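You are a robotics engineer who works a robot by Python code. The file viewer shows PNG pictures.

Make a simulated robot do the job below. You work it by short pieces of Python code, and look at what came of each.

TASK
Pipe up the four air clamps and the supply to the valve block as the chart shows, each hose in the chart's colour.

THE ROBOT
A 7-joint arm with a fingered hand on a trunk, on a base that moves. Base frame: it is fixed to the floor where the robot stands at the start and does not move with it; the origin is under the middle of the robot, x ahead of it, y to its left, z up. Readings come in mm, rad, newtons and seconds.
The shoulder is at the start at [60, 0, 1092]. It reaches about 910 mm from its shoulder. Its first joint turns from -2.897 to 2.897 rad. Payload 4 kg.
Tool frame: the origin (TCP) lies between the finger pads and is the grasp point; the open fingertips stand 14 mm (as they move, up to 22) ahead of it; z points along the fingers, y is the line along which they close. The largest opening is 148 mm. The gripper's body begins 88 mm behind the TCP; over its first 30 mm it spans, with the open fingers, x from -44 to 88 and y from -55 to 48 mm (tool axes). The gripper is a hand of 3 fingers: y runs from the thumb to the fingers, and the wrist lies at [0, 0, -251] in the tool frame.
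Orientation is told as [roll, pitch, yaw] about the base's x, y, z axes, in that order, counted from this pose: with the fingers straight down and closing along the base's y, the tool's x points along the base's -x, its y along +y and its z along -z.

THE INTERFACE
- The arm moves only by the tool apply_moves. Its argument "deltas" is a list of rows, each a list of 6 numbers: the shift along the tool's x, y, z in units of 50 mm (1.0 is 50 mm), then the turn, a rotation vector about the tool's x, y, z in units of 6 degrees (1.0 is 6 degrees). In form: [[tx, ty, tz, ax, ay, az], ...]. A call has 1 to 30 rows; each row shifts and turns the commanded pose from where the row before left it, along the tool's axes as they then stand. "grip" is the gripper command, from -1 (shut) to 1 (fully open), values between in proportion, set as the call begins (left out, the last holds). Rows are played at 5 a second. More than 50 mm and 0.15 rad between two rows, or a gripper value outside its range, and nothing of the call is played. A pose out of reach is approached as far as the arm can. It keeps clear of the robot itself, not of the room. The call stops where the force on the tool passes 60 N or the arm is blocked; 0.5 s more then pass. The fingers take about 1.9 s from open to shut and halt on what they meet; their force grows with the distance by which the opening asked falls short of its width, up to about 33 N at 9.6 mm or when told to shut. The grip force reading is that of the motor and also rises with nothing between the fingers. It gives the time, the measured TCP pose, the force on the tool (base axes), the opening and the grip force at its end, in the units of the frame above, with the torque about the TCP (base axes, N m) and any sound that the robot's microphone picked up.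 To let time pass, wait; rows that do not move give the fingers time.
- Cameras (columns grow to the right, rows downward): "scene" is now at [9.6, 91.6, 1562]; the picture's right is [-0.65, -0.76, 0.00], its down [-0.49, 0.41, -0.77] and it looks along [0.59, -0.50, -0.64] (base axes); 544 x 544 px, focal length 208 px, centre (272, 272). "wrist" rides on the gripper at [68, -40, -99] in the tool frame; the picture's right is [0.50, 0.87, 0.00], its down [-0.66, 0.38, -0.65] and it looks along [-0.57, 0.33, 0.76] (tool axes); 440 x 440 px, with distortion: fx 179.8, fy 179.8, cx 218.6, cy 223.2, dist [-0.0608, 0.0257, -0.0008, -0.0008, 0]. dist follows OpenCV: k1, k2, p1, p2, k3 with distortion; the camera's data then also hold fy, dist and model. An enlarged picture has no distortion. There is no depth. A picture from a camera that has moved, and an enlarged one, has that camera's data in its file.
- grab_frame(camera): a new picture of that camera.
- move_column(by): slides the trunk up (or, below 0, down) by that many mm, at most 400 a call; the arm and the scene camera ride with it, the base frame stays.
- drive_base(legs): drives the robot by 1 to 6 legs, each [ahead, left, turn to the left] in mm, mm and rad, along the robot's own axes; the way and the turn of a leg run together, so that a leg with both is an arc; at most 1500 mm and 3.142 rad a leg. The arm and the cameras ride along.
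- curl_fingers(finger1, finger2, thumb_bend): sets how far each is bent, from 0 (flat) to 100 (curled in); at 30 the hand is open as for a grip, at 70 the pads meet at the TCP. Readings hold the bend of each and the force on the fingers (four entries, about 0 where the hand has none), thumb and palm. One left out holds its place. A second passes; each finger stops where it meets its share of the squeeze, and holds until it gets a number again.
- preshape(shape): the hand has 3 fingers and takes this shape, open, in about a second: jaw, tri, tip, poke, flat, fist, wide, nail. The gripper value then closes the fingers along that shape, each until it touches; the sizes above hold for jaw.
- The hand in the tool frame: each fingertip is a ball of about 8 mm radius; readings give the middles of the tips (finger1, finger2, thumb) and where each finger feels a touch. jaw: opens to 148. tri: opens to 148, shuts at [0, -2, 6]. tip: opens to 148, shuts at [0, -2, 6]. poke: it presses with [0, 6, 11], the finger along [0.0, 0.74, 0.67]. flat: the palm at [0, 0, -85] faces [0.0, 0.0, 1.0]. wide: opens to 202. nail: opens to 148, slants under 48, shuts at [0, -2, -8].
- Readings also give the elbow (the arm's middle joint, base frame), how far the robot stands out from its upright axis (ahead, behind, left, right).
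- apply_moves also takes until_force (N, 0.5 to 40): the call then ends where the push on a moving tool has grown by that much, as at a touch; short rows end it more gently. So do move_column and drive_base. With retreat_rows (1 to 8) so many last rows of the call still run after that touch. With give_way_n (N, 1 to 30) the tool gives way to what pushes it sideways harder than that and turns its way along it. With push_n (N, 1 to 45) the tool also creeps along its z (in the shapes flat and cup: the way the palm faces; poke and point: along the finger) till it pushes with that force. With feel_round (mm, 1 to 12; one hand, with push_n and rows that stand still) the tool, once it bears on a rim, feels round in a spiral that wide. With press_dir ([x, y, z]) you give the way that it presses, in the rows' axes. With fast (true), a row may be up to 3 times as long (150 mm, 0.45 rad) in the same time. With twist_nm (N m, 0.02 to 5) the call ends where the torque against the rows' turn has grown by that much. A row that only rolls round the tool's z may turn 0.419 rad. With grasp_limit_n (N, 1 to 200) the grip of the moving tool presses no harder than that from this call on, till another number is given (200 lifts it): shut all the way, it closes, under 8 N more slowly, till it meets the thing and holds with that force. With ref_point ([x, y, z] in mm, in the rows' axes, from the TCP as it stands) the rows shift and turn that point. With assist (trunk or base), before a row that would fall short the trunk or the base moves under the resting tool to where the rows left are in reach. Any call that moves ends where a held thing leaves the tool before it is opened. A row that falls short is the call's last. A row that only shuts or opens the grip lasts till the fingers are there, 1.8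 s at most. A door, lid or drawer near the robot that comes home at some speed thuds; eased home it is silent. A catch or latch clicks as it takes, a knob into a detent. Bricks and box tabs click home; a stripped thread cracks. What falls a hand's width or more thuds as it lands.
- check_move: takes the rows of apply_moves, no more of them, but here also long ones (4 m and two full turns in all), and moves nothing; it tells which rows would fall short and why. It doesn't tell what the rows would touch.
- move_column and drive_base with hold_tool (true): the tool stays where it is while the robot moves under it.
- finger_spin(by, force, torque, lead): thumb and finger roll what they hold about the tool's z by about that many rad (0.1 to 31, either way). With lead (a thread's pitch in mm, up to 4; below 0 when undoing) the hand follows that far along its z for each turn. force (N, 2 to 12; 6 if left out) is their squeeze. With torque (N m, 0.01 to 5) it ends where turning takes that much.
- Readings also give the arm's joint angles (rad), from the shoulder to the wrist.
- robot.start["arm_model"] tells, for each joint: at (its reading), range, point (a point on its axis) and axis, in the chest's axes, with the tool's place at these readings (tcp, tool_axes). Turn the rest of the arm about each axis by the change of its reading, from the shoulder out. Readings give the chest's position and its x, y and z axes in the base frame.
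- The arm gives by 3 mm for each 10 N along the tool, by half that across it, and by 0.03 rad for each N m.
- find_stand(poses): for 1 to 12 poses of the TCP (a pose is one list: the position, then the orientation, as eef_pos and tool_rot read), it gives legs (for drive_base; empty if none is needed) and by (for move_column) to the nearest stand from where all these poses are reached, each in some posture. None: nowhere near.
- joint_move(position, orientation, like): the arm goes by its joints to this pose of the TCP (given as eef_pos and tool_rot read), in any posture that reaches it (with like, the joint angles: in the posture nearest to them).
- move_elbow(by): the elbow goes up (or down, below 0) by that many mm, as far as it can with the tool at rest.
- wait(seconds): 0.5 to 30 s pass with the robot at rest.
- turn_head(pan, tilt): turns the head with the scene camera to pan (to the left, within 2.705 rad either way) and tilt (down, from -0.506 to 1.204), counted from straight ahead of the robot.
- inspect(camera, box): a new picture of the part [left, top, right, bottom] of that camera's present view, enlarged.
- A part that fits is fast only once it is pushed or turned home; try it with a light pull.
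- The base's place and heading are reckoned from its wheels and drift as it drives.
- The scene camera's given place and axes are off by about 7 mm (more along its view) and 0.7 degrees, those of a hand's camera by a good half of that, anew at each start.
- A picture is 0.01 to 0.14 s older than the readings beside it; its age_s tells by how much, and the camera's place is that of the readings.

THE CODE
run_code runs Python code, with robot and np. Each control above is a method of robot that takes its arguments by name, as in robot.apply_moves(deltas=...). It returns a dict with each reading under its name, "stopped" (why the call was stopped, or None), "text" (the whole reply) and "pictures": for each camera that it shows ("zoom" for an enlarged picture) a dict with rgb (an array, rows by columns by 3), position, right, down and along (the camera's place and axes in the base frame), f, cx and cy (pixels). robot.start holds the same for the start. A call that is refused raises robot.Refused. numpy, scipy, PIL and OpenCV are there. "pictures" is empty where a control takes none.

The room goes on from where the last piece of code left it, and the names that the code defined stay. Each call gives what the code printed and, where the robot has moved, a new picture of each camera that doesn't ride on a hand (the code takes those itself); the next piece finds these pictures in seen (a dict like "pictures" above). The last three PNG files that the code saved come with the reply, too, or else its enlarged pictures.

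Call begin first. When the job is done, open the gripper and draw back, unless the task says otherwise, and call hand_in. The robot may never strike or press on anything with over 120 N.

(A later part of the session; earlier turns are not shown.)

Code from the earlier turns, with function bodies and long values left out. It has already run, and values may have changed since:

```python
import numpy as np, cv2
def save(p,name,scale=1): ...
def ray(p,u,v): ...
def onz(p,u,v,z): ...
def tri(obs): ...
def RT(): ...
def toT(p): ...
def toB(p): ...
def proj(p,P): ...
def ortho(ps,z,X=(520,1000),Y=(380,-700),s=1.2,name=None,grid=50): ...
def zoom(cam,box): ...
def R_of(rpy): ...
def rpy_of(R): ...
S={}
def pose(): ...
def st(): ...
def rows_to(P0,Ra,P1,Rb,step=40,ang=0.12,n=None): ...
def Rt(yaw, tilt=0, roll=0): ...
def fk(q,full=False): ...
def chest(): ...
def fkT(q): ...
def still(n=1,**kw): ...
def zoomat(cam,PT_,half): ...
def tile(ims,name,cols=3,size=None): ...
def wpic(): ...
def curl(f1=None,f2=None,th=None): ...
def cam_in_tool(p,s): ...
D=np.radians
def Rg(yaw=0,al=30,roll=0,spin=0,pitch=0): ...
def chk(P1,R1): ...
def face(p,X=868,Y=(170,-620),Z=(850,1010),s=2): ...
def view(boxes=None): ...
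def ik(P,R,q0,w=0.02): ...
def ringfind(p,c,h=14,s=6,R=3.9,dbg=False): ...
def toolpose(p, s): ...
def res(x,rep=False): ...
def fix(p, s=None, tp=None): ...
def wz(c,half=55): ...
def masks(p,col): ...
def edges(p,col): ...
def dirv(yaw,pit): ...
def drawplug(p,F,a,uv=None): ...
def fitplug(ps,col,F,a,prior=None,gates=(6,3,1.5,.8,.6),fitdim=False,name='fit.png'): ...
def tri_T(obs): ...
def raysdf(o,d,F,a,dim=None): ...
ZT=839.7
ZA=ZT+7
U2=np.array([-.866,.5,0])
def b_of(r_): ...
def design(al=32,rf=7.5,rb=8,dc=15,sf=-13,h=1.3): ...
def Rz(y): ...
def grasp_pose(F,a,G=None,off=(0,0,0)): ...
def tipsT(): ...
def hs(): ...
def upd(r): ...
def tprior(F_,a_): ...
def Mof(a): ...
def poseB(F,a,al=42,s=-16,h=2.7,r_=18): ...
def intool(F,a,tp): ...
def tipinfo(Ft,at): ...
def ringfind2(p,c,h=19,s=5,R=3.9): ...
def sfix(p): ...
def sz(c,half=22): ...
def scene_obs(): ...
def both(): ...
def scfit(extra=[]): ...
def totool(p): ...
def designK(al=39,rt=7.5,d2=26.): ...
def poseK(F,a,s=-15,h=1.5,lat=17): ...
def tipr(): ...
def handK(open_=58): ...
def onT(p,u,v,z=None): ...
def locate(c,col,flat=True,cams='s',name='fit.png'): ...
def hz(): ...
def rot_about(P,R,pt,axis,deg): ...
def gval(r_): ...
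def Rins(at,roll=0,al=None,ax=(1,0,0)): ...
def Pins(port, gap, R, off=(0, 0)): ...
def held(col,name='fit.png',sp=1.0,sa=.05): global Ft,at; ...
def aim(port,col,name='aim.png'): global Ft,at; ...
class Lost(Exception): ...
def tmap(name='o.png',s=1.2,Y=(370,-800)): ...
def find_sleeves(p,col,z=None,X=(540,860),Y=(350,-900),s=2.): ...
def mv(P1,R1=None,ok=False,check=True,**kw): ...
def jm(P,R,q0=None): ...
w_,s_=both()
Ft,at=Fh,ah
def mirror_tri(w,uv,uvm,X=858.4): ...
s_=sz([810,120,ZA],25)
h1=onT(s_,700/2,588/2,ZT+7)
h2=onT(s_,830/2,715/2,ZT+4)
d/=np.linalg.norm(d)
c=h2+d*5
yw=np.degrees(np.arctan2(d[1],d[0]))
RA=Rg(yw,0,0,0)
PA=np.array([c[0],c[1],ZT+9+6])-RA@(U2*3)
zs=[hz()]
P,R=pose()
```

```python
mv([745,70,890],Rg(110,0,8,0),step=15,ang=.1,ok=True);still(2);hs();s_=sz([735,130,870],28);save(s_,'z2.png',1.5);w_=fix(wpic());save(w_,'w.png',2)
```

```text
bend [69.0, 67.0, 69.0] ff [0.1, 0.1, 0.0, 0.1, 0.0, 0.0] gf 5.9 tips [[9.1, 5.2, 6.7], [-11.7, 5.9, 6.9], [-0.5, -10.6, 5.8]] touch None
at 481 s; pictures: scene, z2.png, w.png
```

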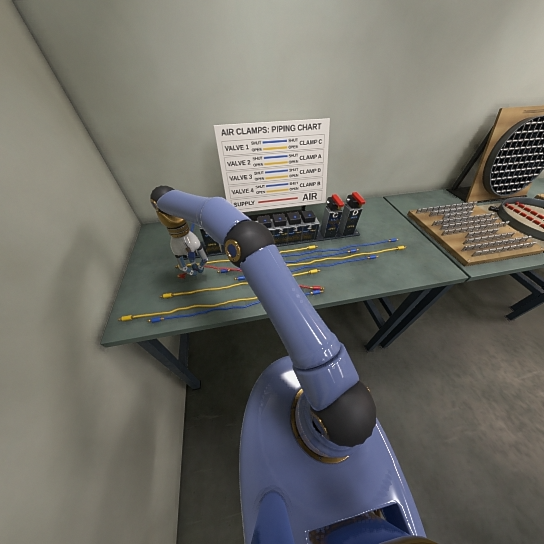

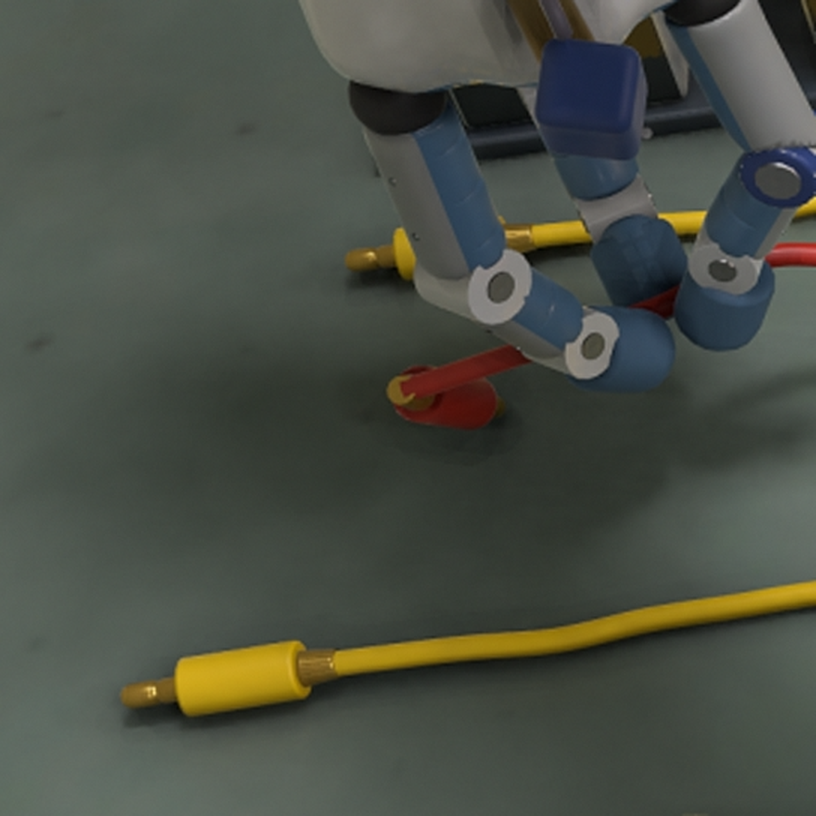

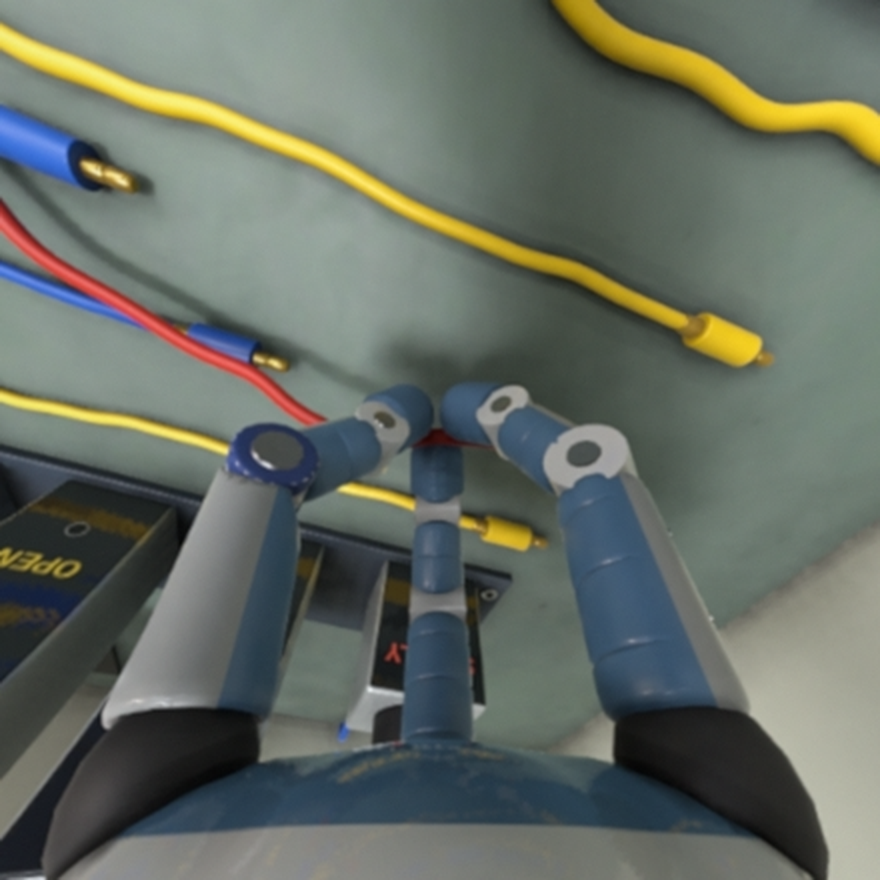

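```python
mv([745,70,886],Rg(90,0,0,0),step=15,ang=.1,ok=True)
mv([745,45,875],step=6,ok=True);mv([745,15,862],step=6,ok=True)
still(1,grip=gval(20),grasp_limit_n=200);still(1)
mv([745,15,930]);mv([720,-30,930],Rg(80,50,0,-30));print(S['joint angles'])
save(sz([745,80,ZA],28),'z.png',1.5)
```

```text
[0.597, 0.562, 0.796, 1.885, 0.716, 0.726, -0.796]
at 490 s; pictures: scene, z.png
```

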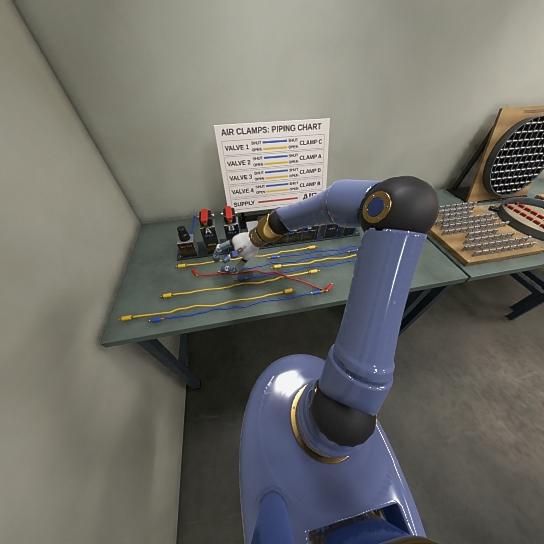

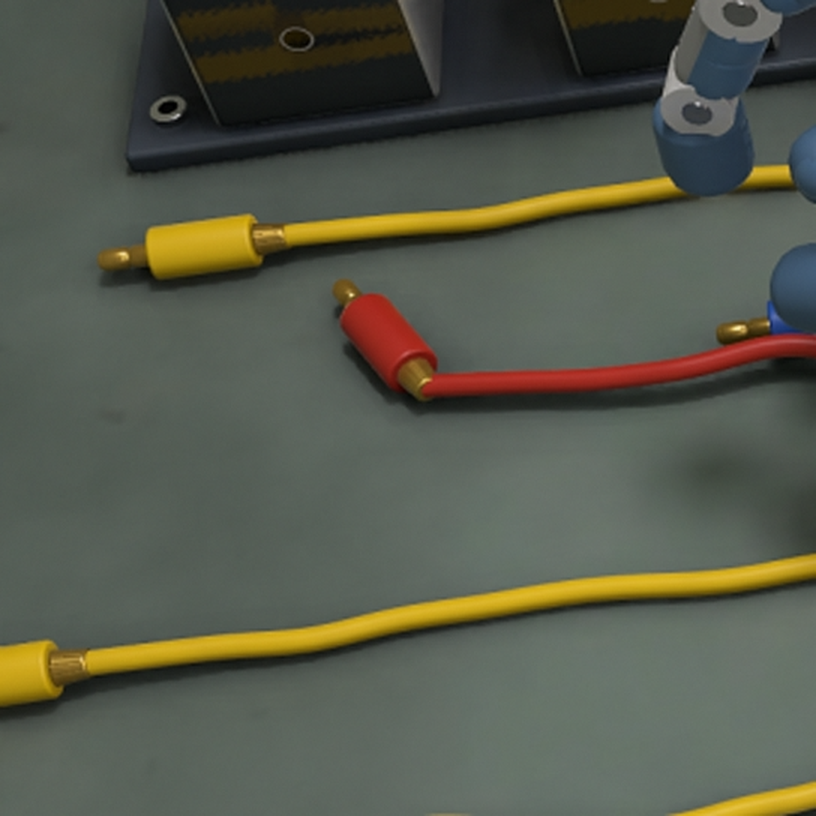

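```python
AL=50
F,a=locate([785,105],'r')
P_,R_=poseB(F,a,AL,s=-19,h=2,r_=17.3)
still(1,grip=gval(21))
mv(P_+[-10,-10,40],R_);mv(P_+[0,0,20],R_);still(1);mv(P_+[0,0,8],R_);still(2);print(pose()[0]-P_,S['joint angles'])
r=mv(P_+[0,0,-5],R_,step=2.5,until_force=2.5);st();hs();print(pose()[0]-P_,(tipsT()-F)@Mof(a))
assert r['stopped']
zs=[hz()]
still(1,grip=gval(17.5));still(1);hs();st()
r=mv(pose()[0]+[0,0,-5],R_,step=2,until_force=1.5);st();hs();print(pose()[0]-P_,(tipsT()-F)@Mof(a));zs.append(hz());Pg,Rgr=zs[-1]['tp']
mv(Pg+[0,0,10],R_,step=3,ok=True);hs();st();zs.append(hz())
tile([z_['rgb'][60:380,80:400] for z_ in zs],'t.png',3,480)
```

```text
plug [782.7  94.5 846.7] yaw 29.7 pitch -0.1 [131] 0.118
[-1.208 -0.77   7.49 ] [0.311, 0.909, 1.161, 2.014, 0.956, -0.709, -0.4]
STOP stopped in row 6: the force on the tool changed by as much as was asked; the commanded pose now lies on the row's line, as far along as the tool got
t 496.0 P [767.3  88.4 860.5] z [ 0.666  0.382 -0.641] x [0.237 0.706 0.667] F [-1.5  0.   2.5] w 25.0 gf 0.2 stop stopped in row 6: the force on the tool changed by as much as was asked; the commanded pose now lies on the row's line, as far along as the tool got
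bend [63.0, 63.0, 63.0] ff [0.0, 0.0, 0.0, 0.0, 1.5, 0.1] gf 0.2 tips [[17.8, 11.0, 5.8], [-18.6, 10.0, 6.1], [-0.7, -20.6, 6.3]] touch [None, None, [-4.6, -21.5, 15.4]]
[0.229 2.768 1.29 ] [[  1.368   1.584  26.139]
 [-18.911 -15.611   1.257]
 [-18.578  19.838   1.44 ]]
bend [68.0, 70.0, 66.0] ff [0.0, 2.3, 0.1, 0.0, 0.4, 0.1] gf 0.6 tips [[11.3, 5.9, 5.1], [-7.7, 8.2, 4.0], [0.0, -14.0, 4.6]] touch [None, [-9.4, 2.7, 6.5], [-4.6, -9.7, 8.3]]
t 497.4 P [767.6  86.9 862.1] z [ 0.666  0.381 -0.641] x [0.236 0.708 0.665] F [-0.6 -0.2  1.9] w 15.2 gf 0.6 stop None
STOP stopped in row 2: the held thing left the tool; the commanded pose is now the measured one
t 498.4 P [767.3  87.2 861.6] z [ 0.665  0.382 -0.642] x [0.236 0.708 0.665] F [ 0.6  0.2 -0.2] w 18.1 gf 0.0 stop stopped in row 2: the held thing left the tool; the commanded pose is now the measured one
bend [65.0, 64.0, 65.0] ff [0.0, 0.0, 0.1, 0.1, 0.1, 0.0] gf 0.0 tips [[14.4, 7.9, 5.7], [-15.7, 9.5, 7.2], [-0.2, -16.6, 6.0]] touch None
[0.289 1.599 2.39 ] [[ -2.099   1.585  23.829]
 [-17.131 -14.797   3.42 ]
 [-17.83   15.553   4.569]]
bend [65.0, 65.0, 65.0] ff [0.0, 0.1, 0.1, 0.0, 0.0, 0.0] gf 0.0 tips [[14.4, 7.9, 5.7], [-14.4, 8.5, 5.9], [-0.2, -16.6, 6.0]] touch None
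t 499.5 P [766.8  87.3 871.1] z [ 0.666  0.381 -0.641] x [0.236 0.708 0.665] F [ 0.8 -0.  -0.2] w 18.8 gf 0.0 stop None
at 500 s; pictures: scene, fit.png, t.png
```

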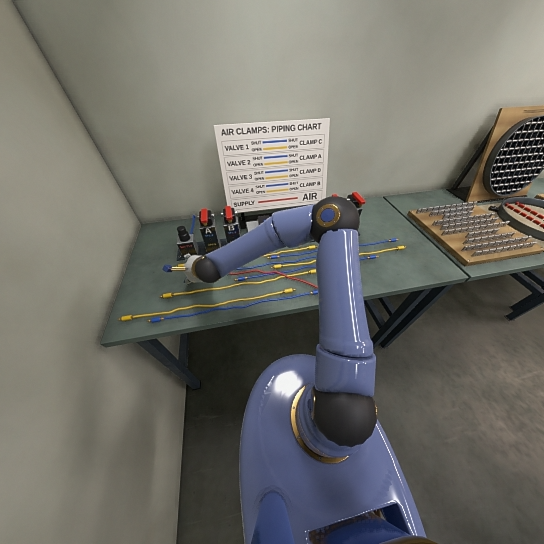

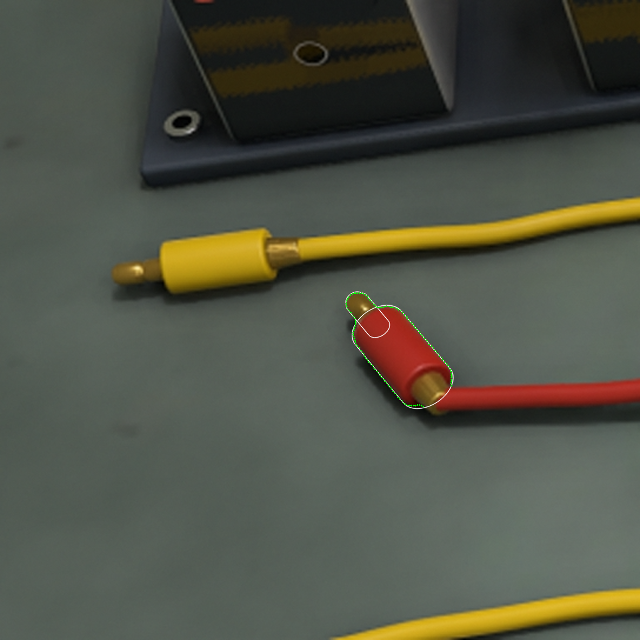

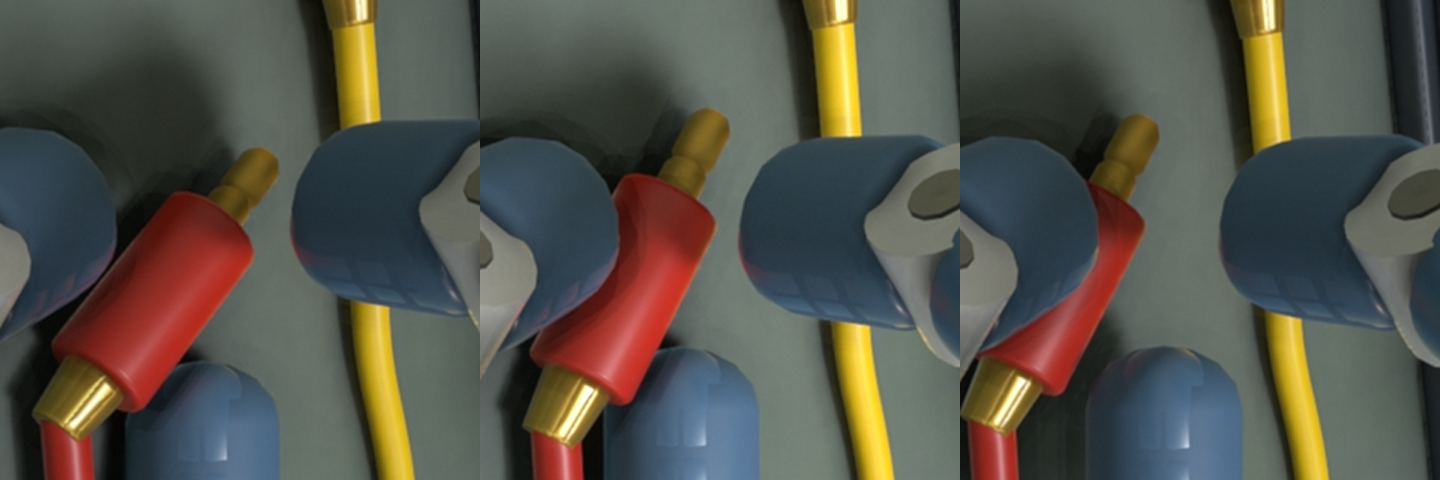

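```python
still(1,grip=gval(20.5));still(1)
z=hz();F,a,inf=fitplug([z],'r',F+[1,1,0],dirv(D(35),0),prior=tprior);print(F,a,inf['n'],inf['rms'])
P_,R_=poseB(F,a,AL,s=-19,h=2,r_=17.3)
mv(P_+[0,0,6],R_);still(1);print(pose()[0]-P_)
r=mv(P_+[0,0,-5],R_,step=2.5,until_force=2);st();hs();print(pose()[0]-P_,(tipsT()-F)@Mof(a))
assert r['stopped']
zs=[hz()]
still(1,grip=gval(14),grasp_limit_n=3);still(1);hs();st();print((tipsT()-F)@Mof(a));zs.append(hz())
r=mv(pose()[0]+[0,0,-5],R_,step=2,until_force=1.5);st();hs();print(pose()[0]-P_,(tipsT()-F)@Mof(a));zs.append(hz());Pg,Rgr=zs[-1]['tp']
mv(Pg+[0,0,10],R_,step=3,ok=True);hs();st();zs.append(hz())
tile([z_['rgb'][60:380,80:400] for z_ in zs],'t.png',2,480)
```

```text
[780.538  98.943 846.69 ] [ 0.733  0.68  -0.001] [199] 0.105
[ 2.431 -0.852  6.614]
STOP stopped in row 4: the force on the tool changed by as much as was asked; the commanded pose now lies on the row's line, as far along as the tool got
t 503.0 P [767.4  86.2 859.9] z [ 0.567  0.515 -0.643] x [0.07  0.747 0.661] F [0.  0.2 1.3] w 26.1 gf 0.0 stop stopped in row 4: the force on the tool changed by as much as was asked; the commanded pose now lies on the row's line, as far along as the tool got
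bend [64.0, 64.0, 63.0] ff [0.0, 0.0, 0.0, 0.0, 1.4, 0.0] gf 0.0 tips [[16.7, 9.5, 6.0], [-18.3, 9.7, 6.0], [-0.7, -20.1, 6.2]] touch [None, None, [-5.3, -22.3, 14.8]]
[ 0.121 -0.524  0.714] [[ -1.363  -0.383  24.066]
 [-20.866 -18.063   0.999]
 [-20.307  16.542   0.965]]
bend [69.0, 67.0, 66.0] ff [0.0, 1.9, 0.0, 0.0, 1.8, 0.0] gf 2.9 tips [[9.6, 5.6, 4.4], [-11.7, 7.6, 5.0], [-0.2, -13.5, 4.5]] touch [None, [-10.8, 1.7, 7.1], [-3.7, -10.2, 7.5]]
t 504.4 P [766.9  86.2 860.8] z [ 0.567  0.515 -0.643] x [0.07  0.747 0.661] F [-0.8 -0.1 -0.7] w 14.9 gf 2.9 stop None
[[ -8.161  -0.093  19.788]
 [-18.976 -12.484   6.092]
 [-19.609  11.542   5.844]]
STOP stopped in row 3: the force on the tool changed by as much as was asked; the commanded pose now lies on the row's line, as far along as the tool got
t 505.6 P [767.9  88.2 857.8] z [ 0.554  0.522 -0.648] x [0.069 0.747 0.661] F [-0.1 -0.2  0. ] w 15.6 gf 3.6 stop stopped in row 3: the force on the tool changed by as much as was asked; the commanded pose now lies on the row's line, as far along as the tool got
bend [70.0, 67.0, 66.0] ff [0.1, 2.5, 0.0, 0.0, 2.4, 0.0] gf 3.6 tips [[9.6, 5.6, 4.4], [-11.7, 7.6, 5.0], [-0.2, -13.5, 4.5]] touch [None, [-11.5, 2.2, 5.7], [-4.7, -10.1, 7.2]]
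[ 0.565  1.509 -1.386] [[ -6.044   0.706  16.715]
 [-16.827 -11.687   2.998]
 [-17.708  12.332   2.944]]
bend [70.0, 67.0, 66.0] ff [0.0, 2.2, 0.0, 0.1, 2.2, 0.0] gf 3.3 tips [[9.6, 5.6, 4.4], [-13.2, 7.4, 4.7], [-0.2, -13.5, 4.5]] touch [None, [-11.4, 1.6, 5.2], [-3.9, -9.8, 7.2]]
t 506.6 P [766.6  85.5 870.2] z [ 0.559  0.519 -0.646] x [0.065 0.75  0.659] F [-0.  -0.4 -0.5] w 15.7 gf 3.3 stop None
at 507 s; pictures: scene, fit.png, t.png
```

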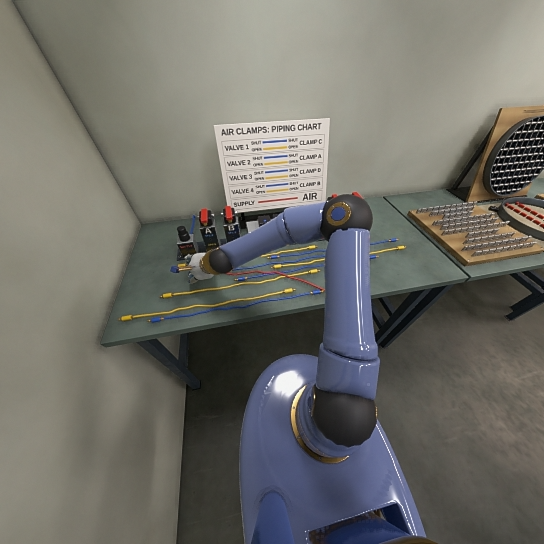

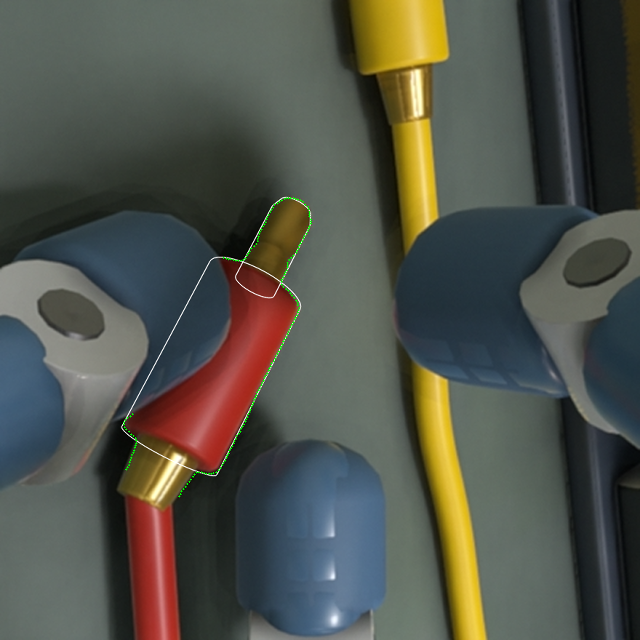

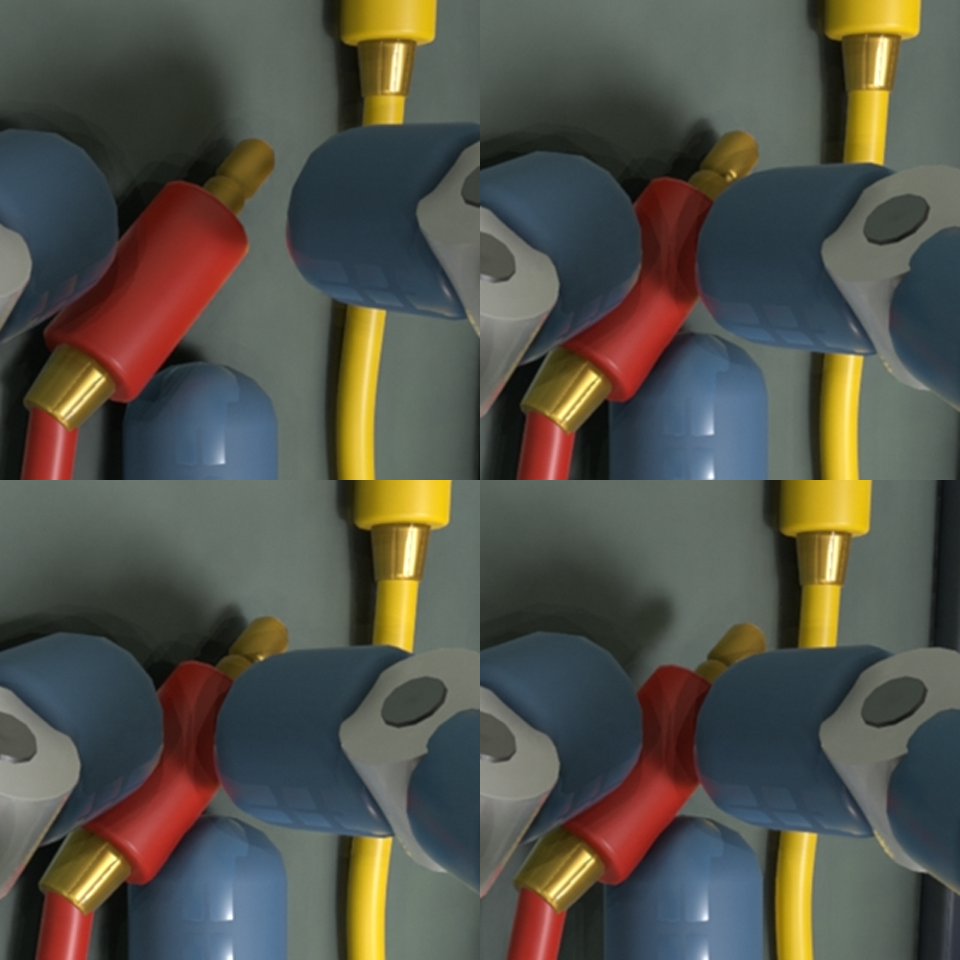

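```python
zs=[hz()]
r=mv(P_+[0,0,-9],R_,step=2.5,until_force=6);st();hs();print(pose()[0]-P_,(tipsT()-F)@Mof(a));zs.append(hz());Pg,Rgr=zs[-1]['tp']
mv(Pg+[0,0,12],R_,step=3,ok=True);hs();st();zs.append(hz())
curl(68.5,69,69);hs();zs.append(hz())
still(5);hs();zs.append(hz())
tile([z_['rgb'][60:380,80:400] for z_ in zs],'t.png',3,480)
```

```text
STOP stopped in row 8: the force on the tool changed by as much as was asked; the commanded pose now lies on the row's line, as far along as the tool got
t 508.7 P [767.4  87.2 857.4] z [ 0.565  0.52  -0.641] x [0.07  0.744 0.665] F [-1.1 -0.2  3.7] w 14.5 gf 2.9 stop stopped in row 8: the force on the tool changed by as much as was asked; the commanded pose now lies on the row's line, as far along as the tool got
bend [70.0, 66.0, 66.0] ff [0.0, 3.6, 0.0, 0.0, 4.1, 0.0] gf 2.9 tips [[9.6, 5.6, 4.4], [-13.3, 8.9, 5.7], [0.1, -13.4, 4.7]] touch [None, [-10.3, 2.9, 7.1], [-4.1, -8.6, 6.5]]
[ 0.101  0.552 -1.786] [[ -7.09    0.246  16.417]
 [-17.792 -14.024   1.624]
 [-18.163  11.991   2.604]]
bend [70.0, 66.0, 66.0] ff [0.1, 2.5, 0.0, 0.1, 2.3, 0.1] gf 3.5 tips [[9.6, 5.6, 4.4], [-13.8, 8.1, 6.0], [0.3, -14.1, 5.1]] touch [None, [-10.8, 2.3, 7.0], [-5.4, -9.7, 6.3]]
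t 510.2 P [766.1  86.8 871.2] z [ 0.565  0.52  -0.641] x [0.07  0.744 0.665] F [-0.4  0.8  0.6] w 14.5 gf 3.5 stop None
bend [69.0, 65.0, 67.0] ff [0.1, 0.9, 0.1, 0.1, 0.8, 0.1] gf 1.0 tips [[9.1, 5.4, 5.1], [-14.2, 9.5, 6.5], [-0.6, -14.3, 5.8]] touch [None, [-12.2, 2.1, 7.9], [-5.1, -10.7, 7.9]]
bend [69.0, 65.0, 67.0] ff [0.0, 0.9, 0.1, 0.0, 0.7, 0.0] gf 1.3 tips [[9.1, 5.4, 5.1], [-14.2, 8.6, 7.4], [-0.6, -14.3, 5.8]] touch [None, [-12.5, 2.4, 7.9], [-4.9, -9.8, 8.5]]
at 512 s; pictures: scene, t.png
```

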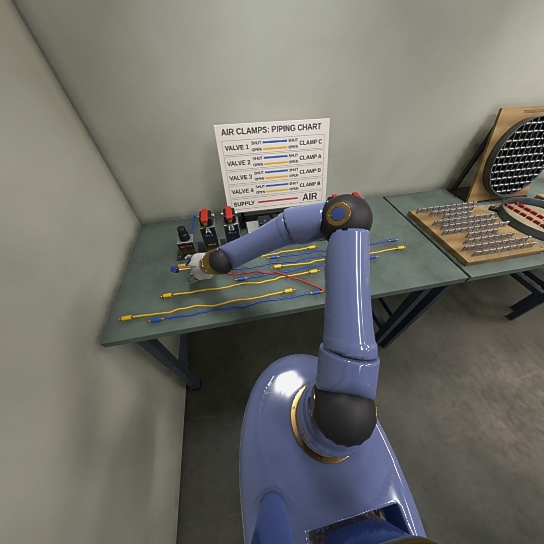

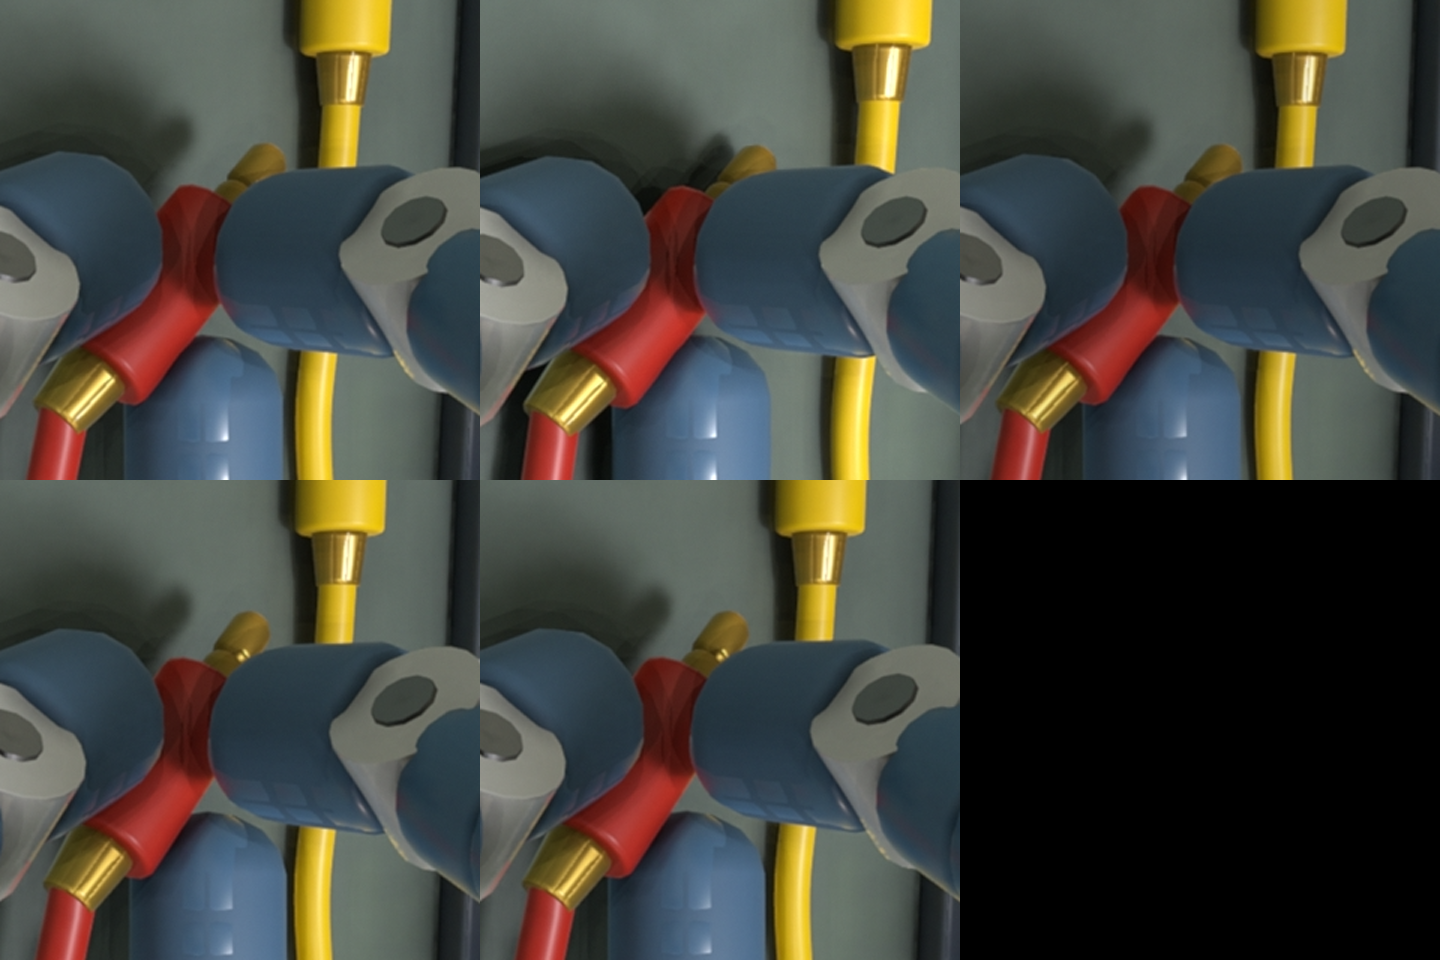

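```python
zs=[hz()]
still(1,grasp_limit_n=200);hs()
for b in (68,70,72):
    curl(None,b,b);still(1);hs();zs.append(hz())
tile([z_['rgb'][60:380,80:400] for z_ in zs],'t.png',2,520)
```

```text
bend [68.0, 64.0, 70.0] ff [0.0, 9.6, 0.0, 0.1, 9.7, 0.0] gf 10.0 tips [[10.0, 6.0, 6.7], [-11.2, 11.3, 10.6], [0.3, -7.3, 7.7]] touch [None, [-10.7, 6.5, 11.2], [-3.8, -3.7, 10.4]]
bend [68.0, 68.0, 68.0] ff [0.1, 0.1, 0.1, 0.0, 0.1, 0.0] gf 0.0 tips [[10.0, 6.0, 6.7], [-10.6, 6.5, 5.9], [0.6, -11.7, 5.6]] touch None
bend [68.0, 69.0, 70.0] ff [0.0, 0.0, 0.0, 0.0, 0.0, 0.0] gf 0.0 tips [[10.0, 6.0, 6.7], [-7.5, 4.5, 6.3], [0.5, -8.0, 5.6]] touch None
bend [68.0, 70.0, 70.0] ff [0.1, 0.1, 0.0, 0.0, 0.0, 0.1] gf 0.0 tips [[10.0, 6.0, 6.7], [-5.9, 5.7, 4.6], [0.4, -6.5, 4.1]] touch None
at 516 s; pictures: scene, t.png
```

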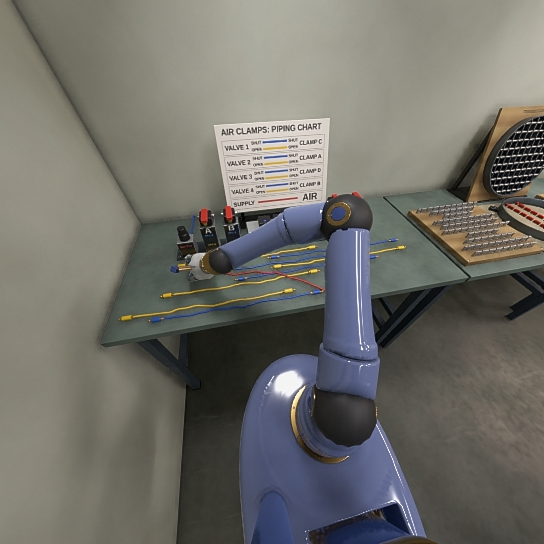

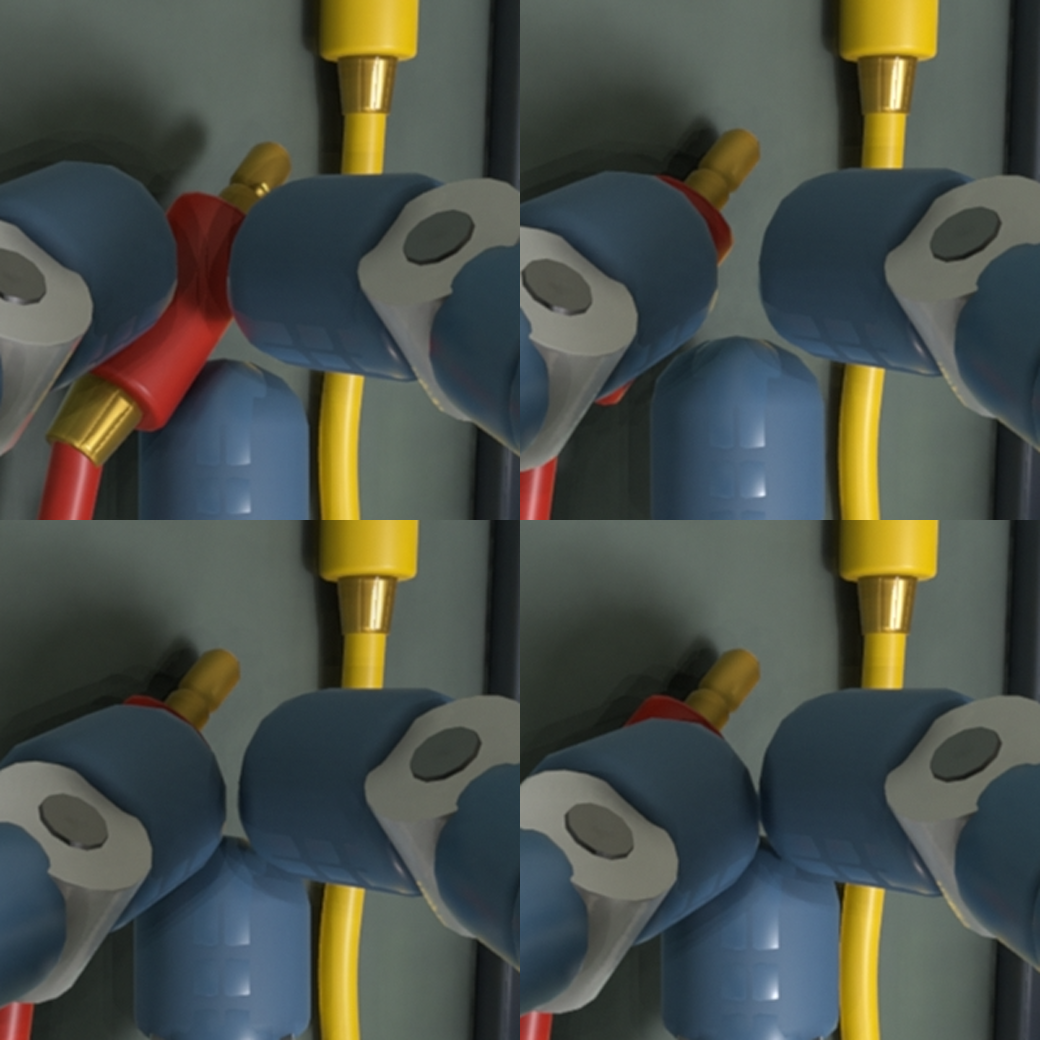

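```python
AL=56
def crop(z_): return z_['rgb'][60:380,80:400]
def pinch(F,a,col,lim=6,s=-19,refit=True,lift=12,show=True):
    global Ft,at,ZS
    ZS=[]
    P_,R_=poseB(F,a,AL,s=s,h=2,r_=17.3)
    mv(P_+[0,0,20],R_)
    if refit:
        mv(P_+[0,0,12],R_);still(1);z=hz();ZS.append(z)
        Fn,an,inf=fitplug([z],col,F,a,prior=lambda F_,a_:np.r_[(F_[2]-F[2])/.2,(a_[2]-a[2])/.005,(F_-F)/3],gates=(3,1.5,.8),name=None);print('refit',(Fn-F).round(1),an,inf['n'],inf['rms'])
        if inf['n'][0]>60: F,a=Fn,an
        P_,R_=poseB(F,a,AL,s=s,h=2,r_=17.3)
    mv(P_+[0,0,6],R_)
    r=mv(P_+[0,0,-6],R_,step=2.5,until_force=2.5);print('down',(pose()[0]-P_).round(1),S['finger forces'],S.get('touch'))
    if not r['stopped'] or pose()[0][2]-P_[2]>4: raise Lost('no table touch where expected')
    ZS.append(hz())
    still(1,grip=gval(14),grasp_limit_n=3);still(1);hs()
    P=pose()[0];r=mv([P[0],P[1],P_[2]-9],R_,step=2.5,until_force=6);hs();print('seat',((tipsT()-F)@Mof(a)).round(1).tolist());ZS.append(hz());Pg,Rgr=ZS[-1]['tp']
    Ft,at=intool(F,a,(Pg,Rgr))
    mv(Pg+[0,0,lift],R_,step=3,ok=True);hs();ZS.append(hz())
    if S['grasp_force']<1: raise Lost('not lifted')
    still(1,grip=gval(12),grasp_limit_n=lim);still(2);hs();ZS.append(hz())
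    if show:tile([crop(z_) for z_ in ZS],'t.png',3,480)
mv(pose()[0]+[0,0,15]);upd(robot.preshape(shape='jaw'));still(1,grip=gval(20.5));still(1)
mv([750,65,890],Rg(42,AL,0,-30));still(1)
F,a=locate([778,100],'r',cams='w')
pinch(F,a,'r')
```

```text
plug [779.7 102.9 846.7] yaw 44.5 pitch -0.0 [101] 0.123
refit [-0.2 -0.5 -0. ] [ 0.709  0.706 -0.002] [169] 0.12
STOP stopped in row 4: the force on the tool changed by as much as was asked; the commanded pose now lies on the row's line, as far along as the tool got
down [-0.6 -0.2  1.5] [0.0, 0.3, 0.0, 0.0, 1.0, 0.0] [None, None, [-5.2, -22.0, 14.2]]
bend [68.0, 67.0, 65.0] ff [0.1, 1.9, 0.0, 0.1, 2.1, 0.0] gf 3.0 tips [[11.2, 6.5, 4.2], [-11.6, 8.1, 5.1], [-0.9, -15.8, 4.5]] touch [None, [-9.9, 1.4, 6.1], [-3.8, -9.5, 5.8]]
STOP stopped in row 5: the force on the tool changed by as much as was asked; the commanded pose now lies on the row's line, as far along as the tool got
bend [68.0, 67.0, 65.0] ff [0.0, 3.0, 0.0, 0.0, 4.3, 0.0] gf 2.9 tips [[11.2, 6.5, 4.2], [-11.2, 8.2, 6.3], [0.0, -14.9, 4.0]] touch [None, [-8.9, 2.5, 5.9], [-3.3, -10.8, 7.2]]
seat [[-8.2, -0.9, 19.8], [-16.7, -13.5, 3.1], [-19.7, 12.1, 3.0]]
bend [68.0, 67.0, 65.0] ff [0.0, 2.5, 0.0, 0.1, 2.3, 0.0] gf 3.0 tips [[11.2, 6.5, 4.2], [-12.4, 7.2, 5.6], [-0.7, -15.6, 6.2]] touch [None, [-10.4, 0.6, 6.3], [-4.0, -10.7, 6.3]]
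bend [71.0, 68.0, 66.0] ff [0.0, 5.1, 0.1, 0.0, 5.1, 0.0] gf 5.9 tips [[5.7, 4.4, 2.1], [-10.8, 7.3, 5.6], [0.2, -14.8, 5.6]] touch [None, [-8.8, 2.2, 5.8], [-3.6, -11.0, 6.0]]
at 529 s; pictures: scene, fit.png, t.png
```

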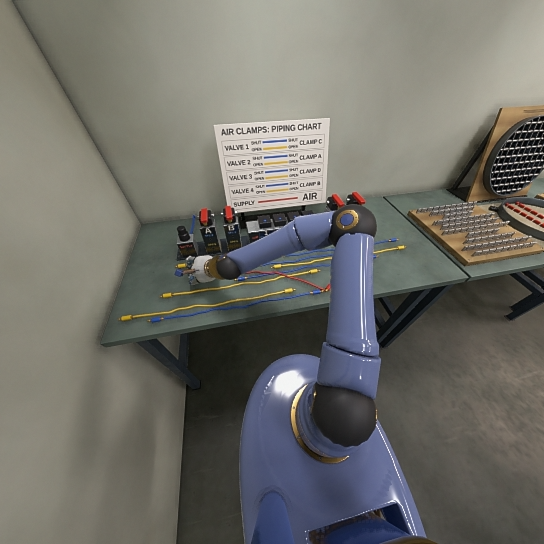

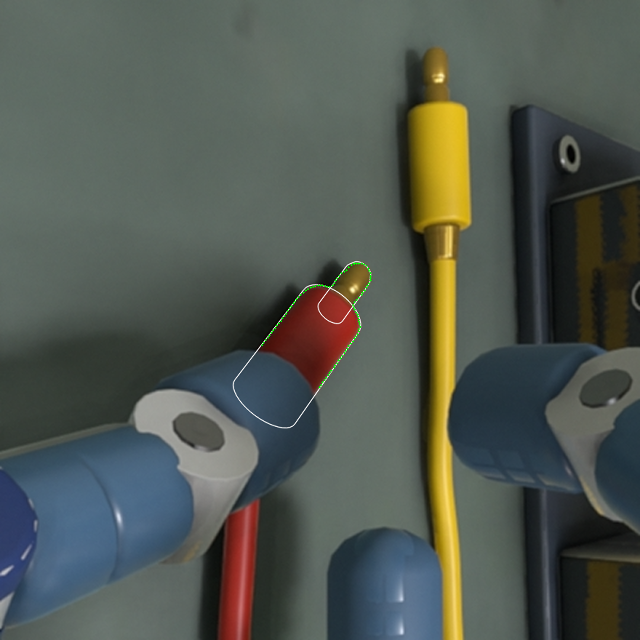

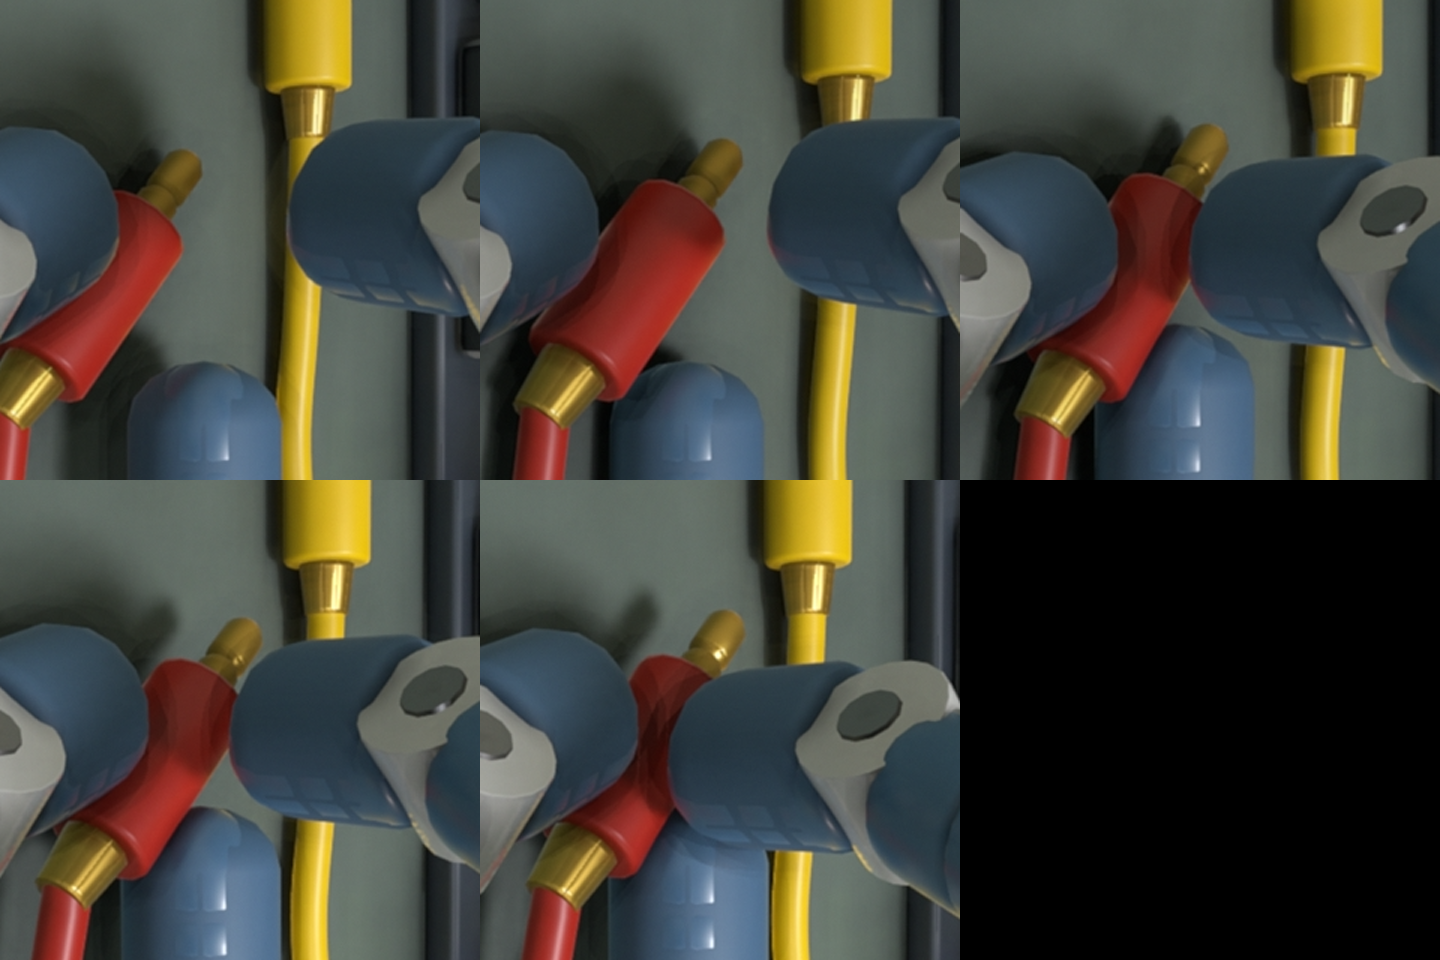

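```python
w,Fn,an,inf0=held('r');Ft,at=Fn,an;tipinfo(Ft,at)
RI=Rins(at);zs=[hz()]
try:
    mv([775,100,890],Rg(20,AL,0,-30),step=15,ang=.07);hs();zs.append(hz())
    mv(Pins('SUP',25,RI),RI,step=15,ang=.07);hs();print(S['joint angles']);zs.append(hz())
    mv(Pins('SUP',7,RI),RI,step=10);still(1);st();hs()
    tip,f=aim('SUP','r')
finally:
    tile([crop(z_) for z_ in zs],'t.png',3,480)
```

```text
held: tip moved [-0.4  0.8 -0.7] axis [ 0.697  0.716 -0.03 ] [94] 0.125
  tip s -14.0 dist 16.1 [ 1.5 -0.8 16. ]
  tip s -18.1 dist 12.8 [ 8.9 -8.5  3.3]
  tip s -18.6 dist 12.5 [-8.8  8.6  2. ]
bend [71.0, 68.0, 66.0] ff [0.1, 5.2, 0.0, 0.1, 4.9, 0.1] gf 5.9 tips [[5.7, 4.4, 2.1], [-11.2, 7.5, 3.7], [0.2, -14.8, 5.6]] touch [None, [-9.1, 1.1, 5.6], [-4.3, -11.4, 7.3]]
bend [71.0, 67.0, 66.0] ff [0.1, 5.5, 0.0, 0.0, 4.9, 0.1] gf 5.6 tips [[5.7, 4.4, 2.1], [-11.2, 6.6, 6.5], [0.0, -14.2, 6.5]] touch [None, [-9.5, 1.2, 7.1], [-4.4, -10.8, 7.0]]
[-0.038, 1.023, 1.121, 1.747, 1.03, -1.293, -0.134]
t 533.6 P [818.  104.6 889.1] z [ 0.844 -0.009 -0.537] x [0.472 0.488 0.734] F [-0.1  0.7  0.1] w 13.4 gf 6.5 stop None
bend [71.0, 67.0, 66.0] ff [0.1, 5.5, 0.0, 0.0, 4.9, 0.0] gf 6.5 tips [[5.7, 4.4, 2.1], [-11.8, 6.6, 6.3], [0.0, -14.2, 6.5]] touch [None, [-10.0, 1.3, 6.6], [-4.0, -11.1, 7.2]]
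held: tip moved [-0.1  0.4 -0.7] axis [ 1.    -0.006 -0.001] [102] 0.107
tip-port [-6.1 -1.4 -0.7] ring (array([ 0. , -1. , -0.3]), 0.9)
at 534 s; pictures: scene, aim.png, t.png
```

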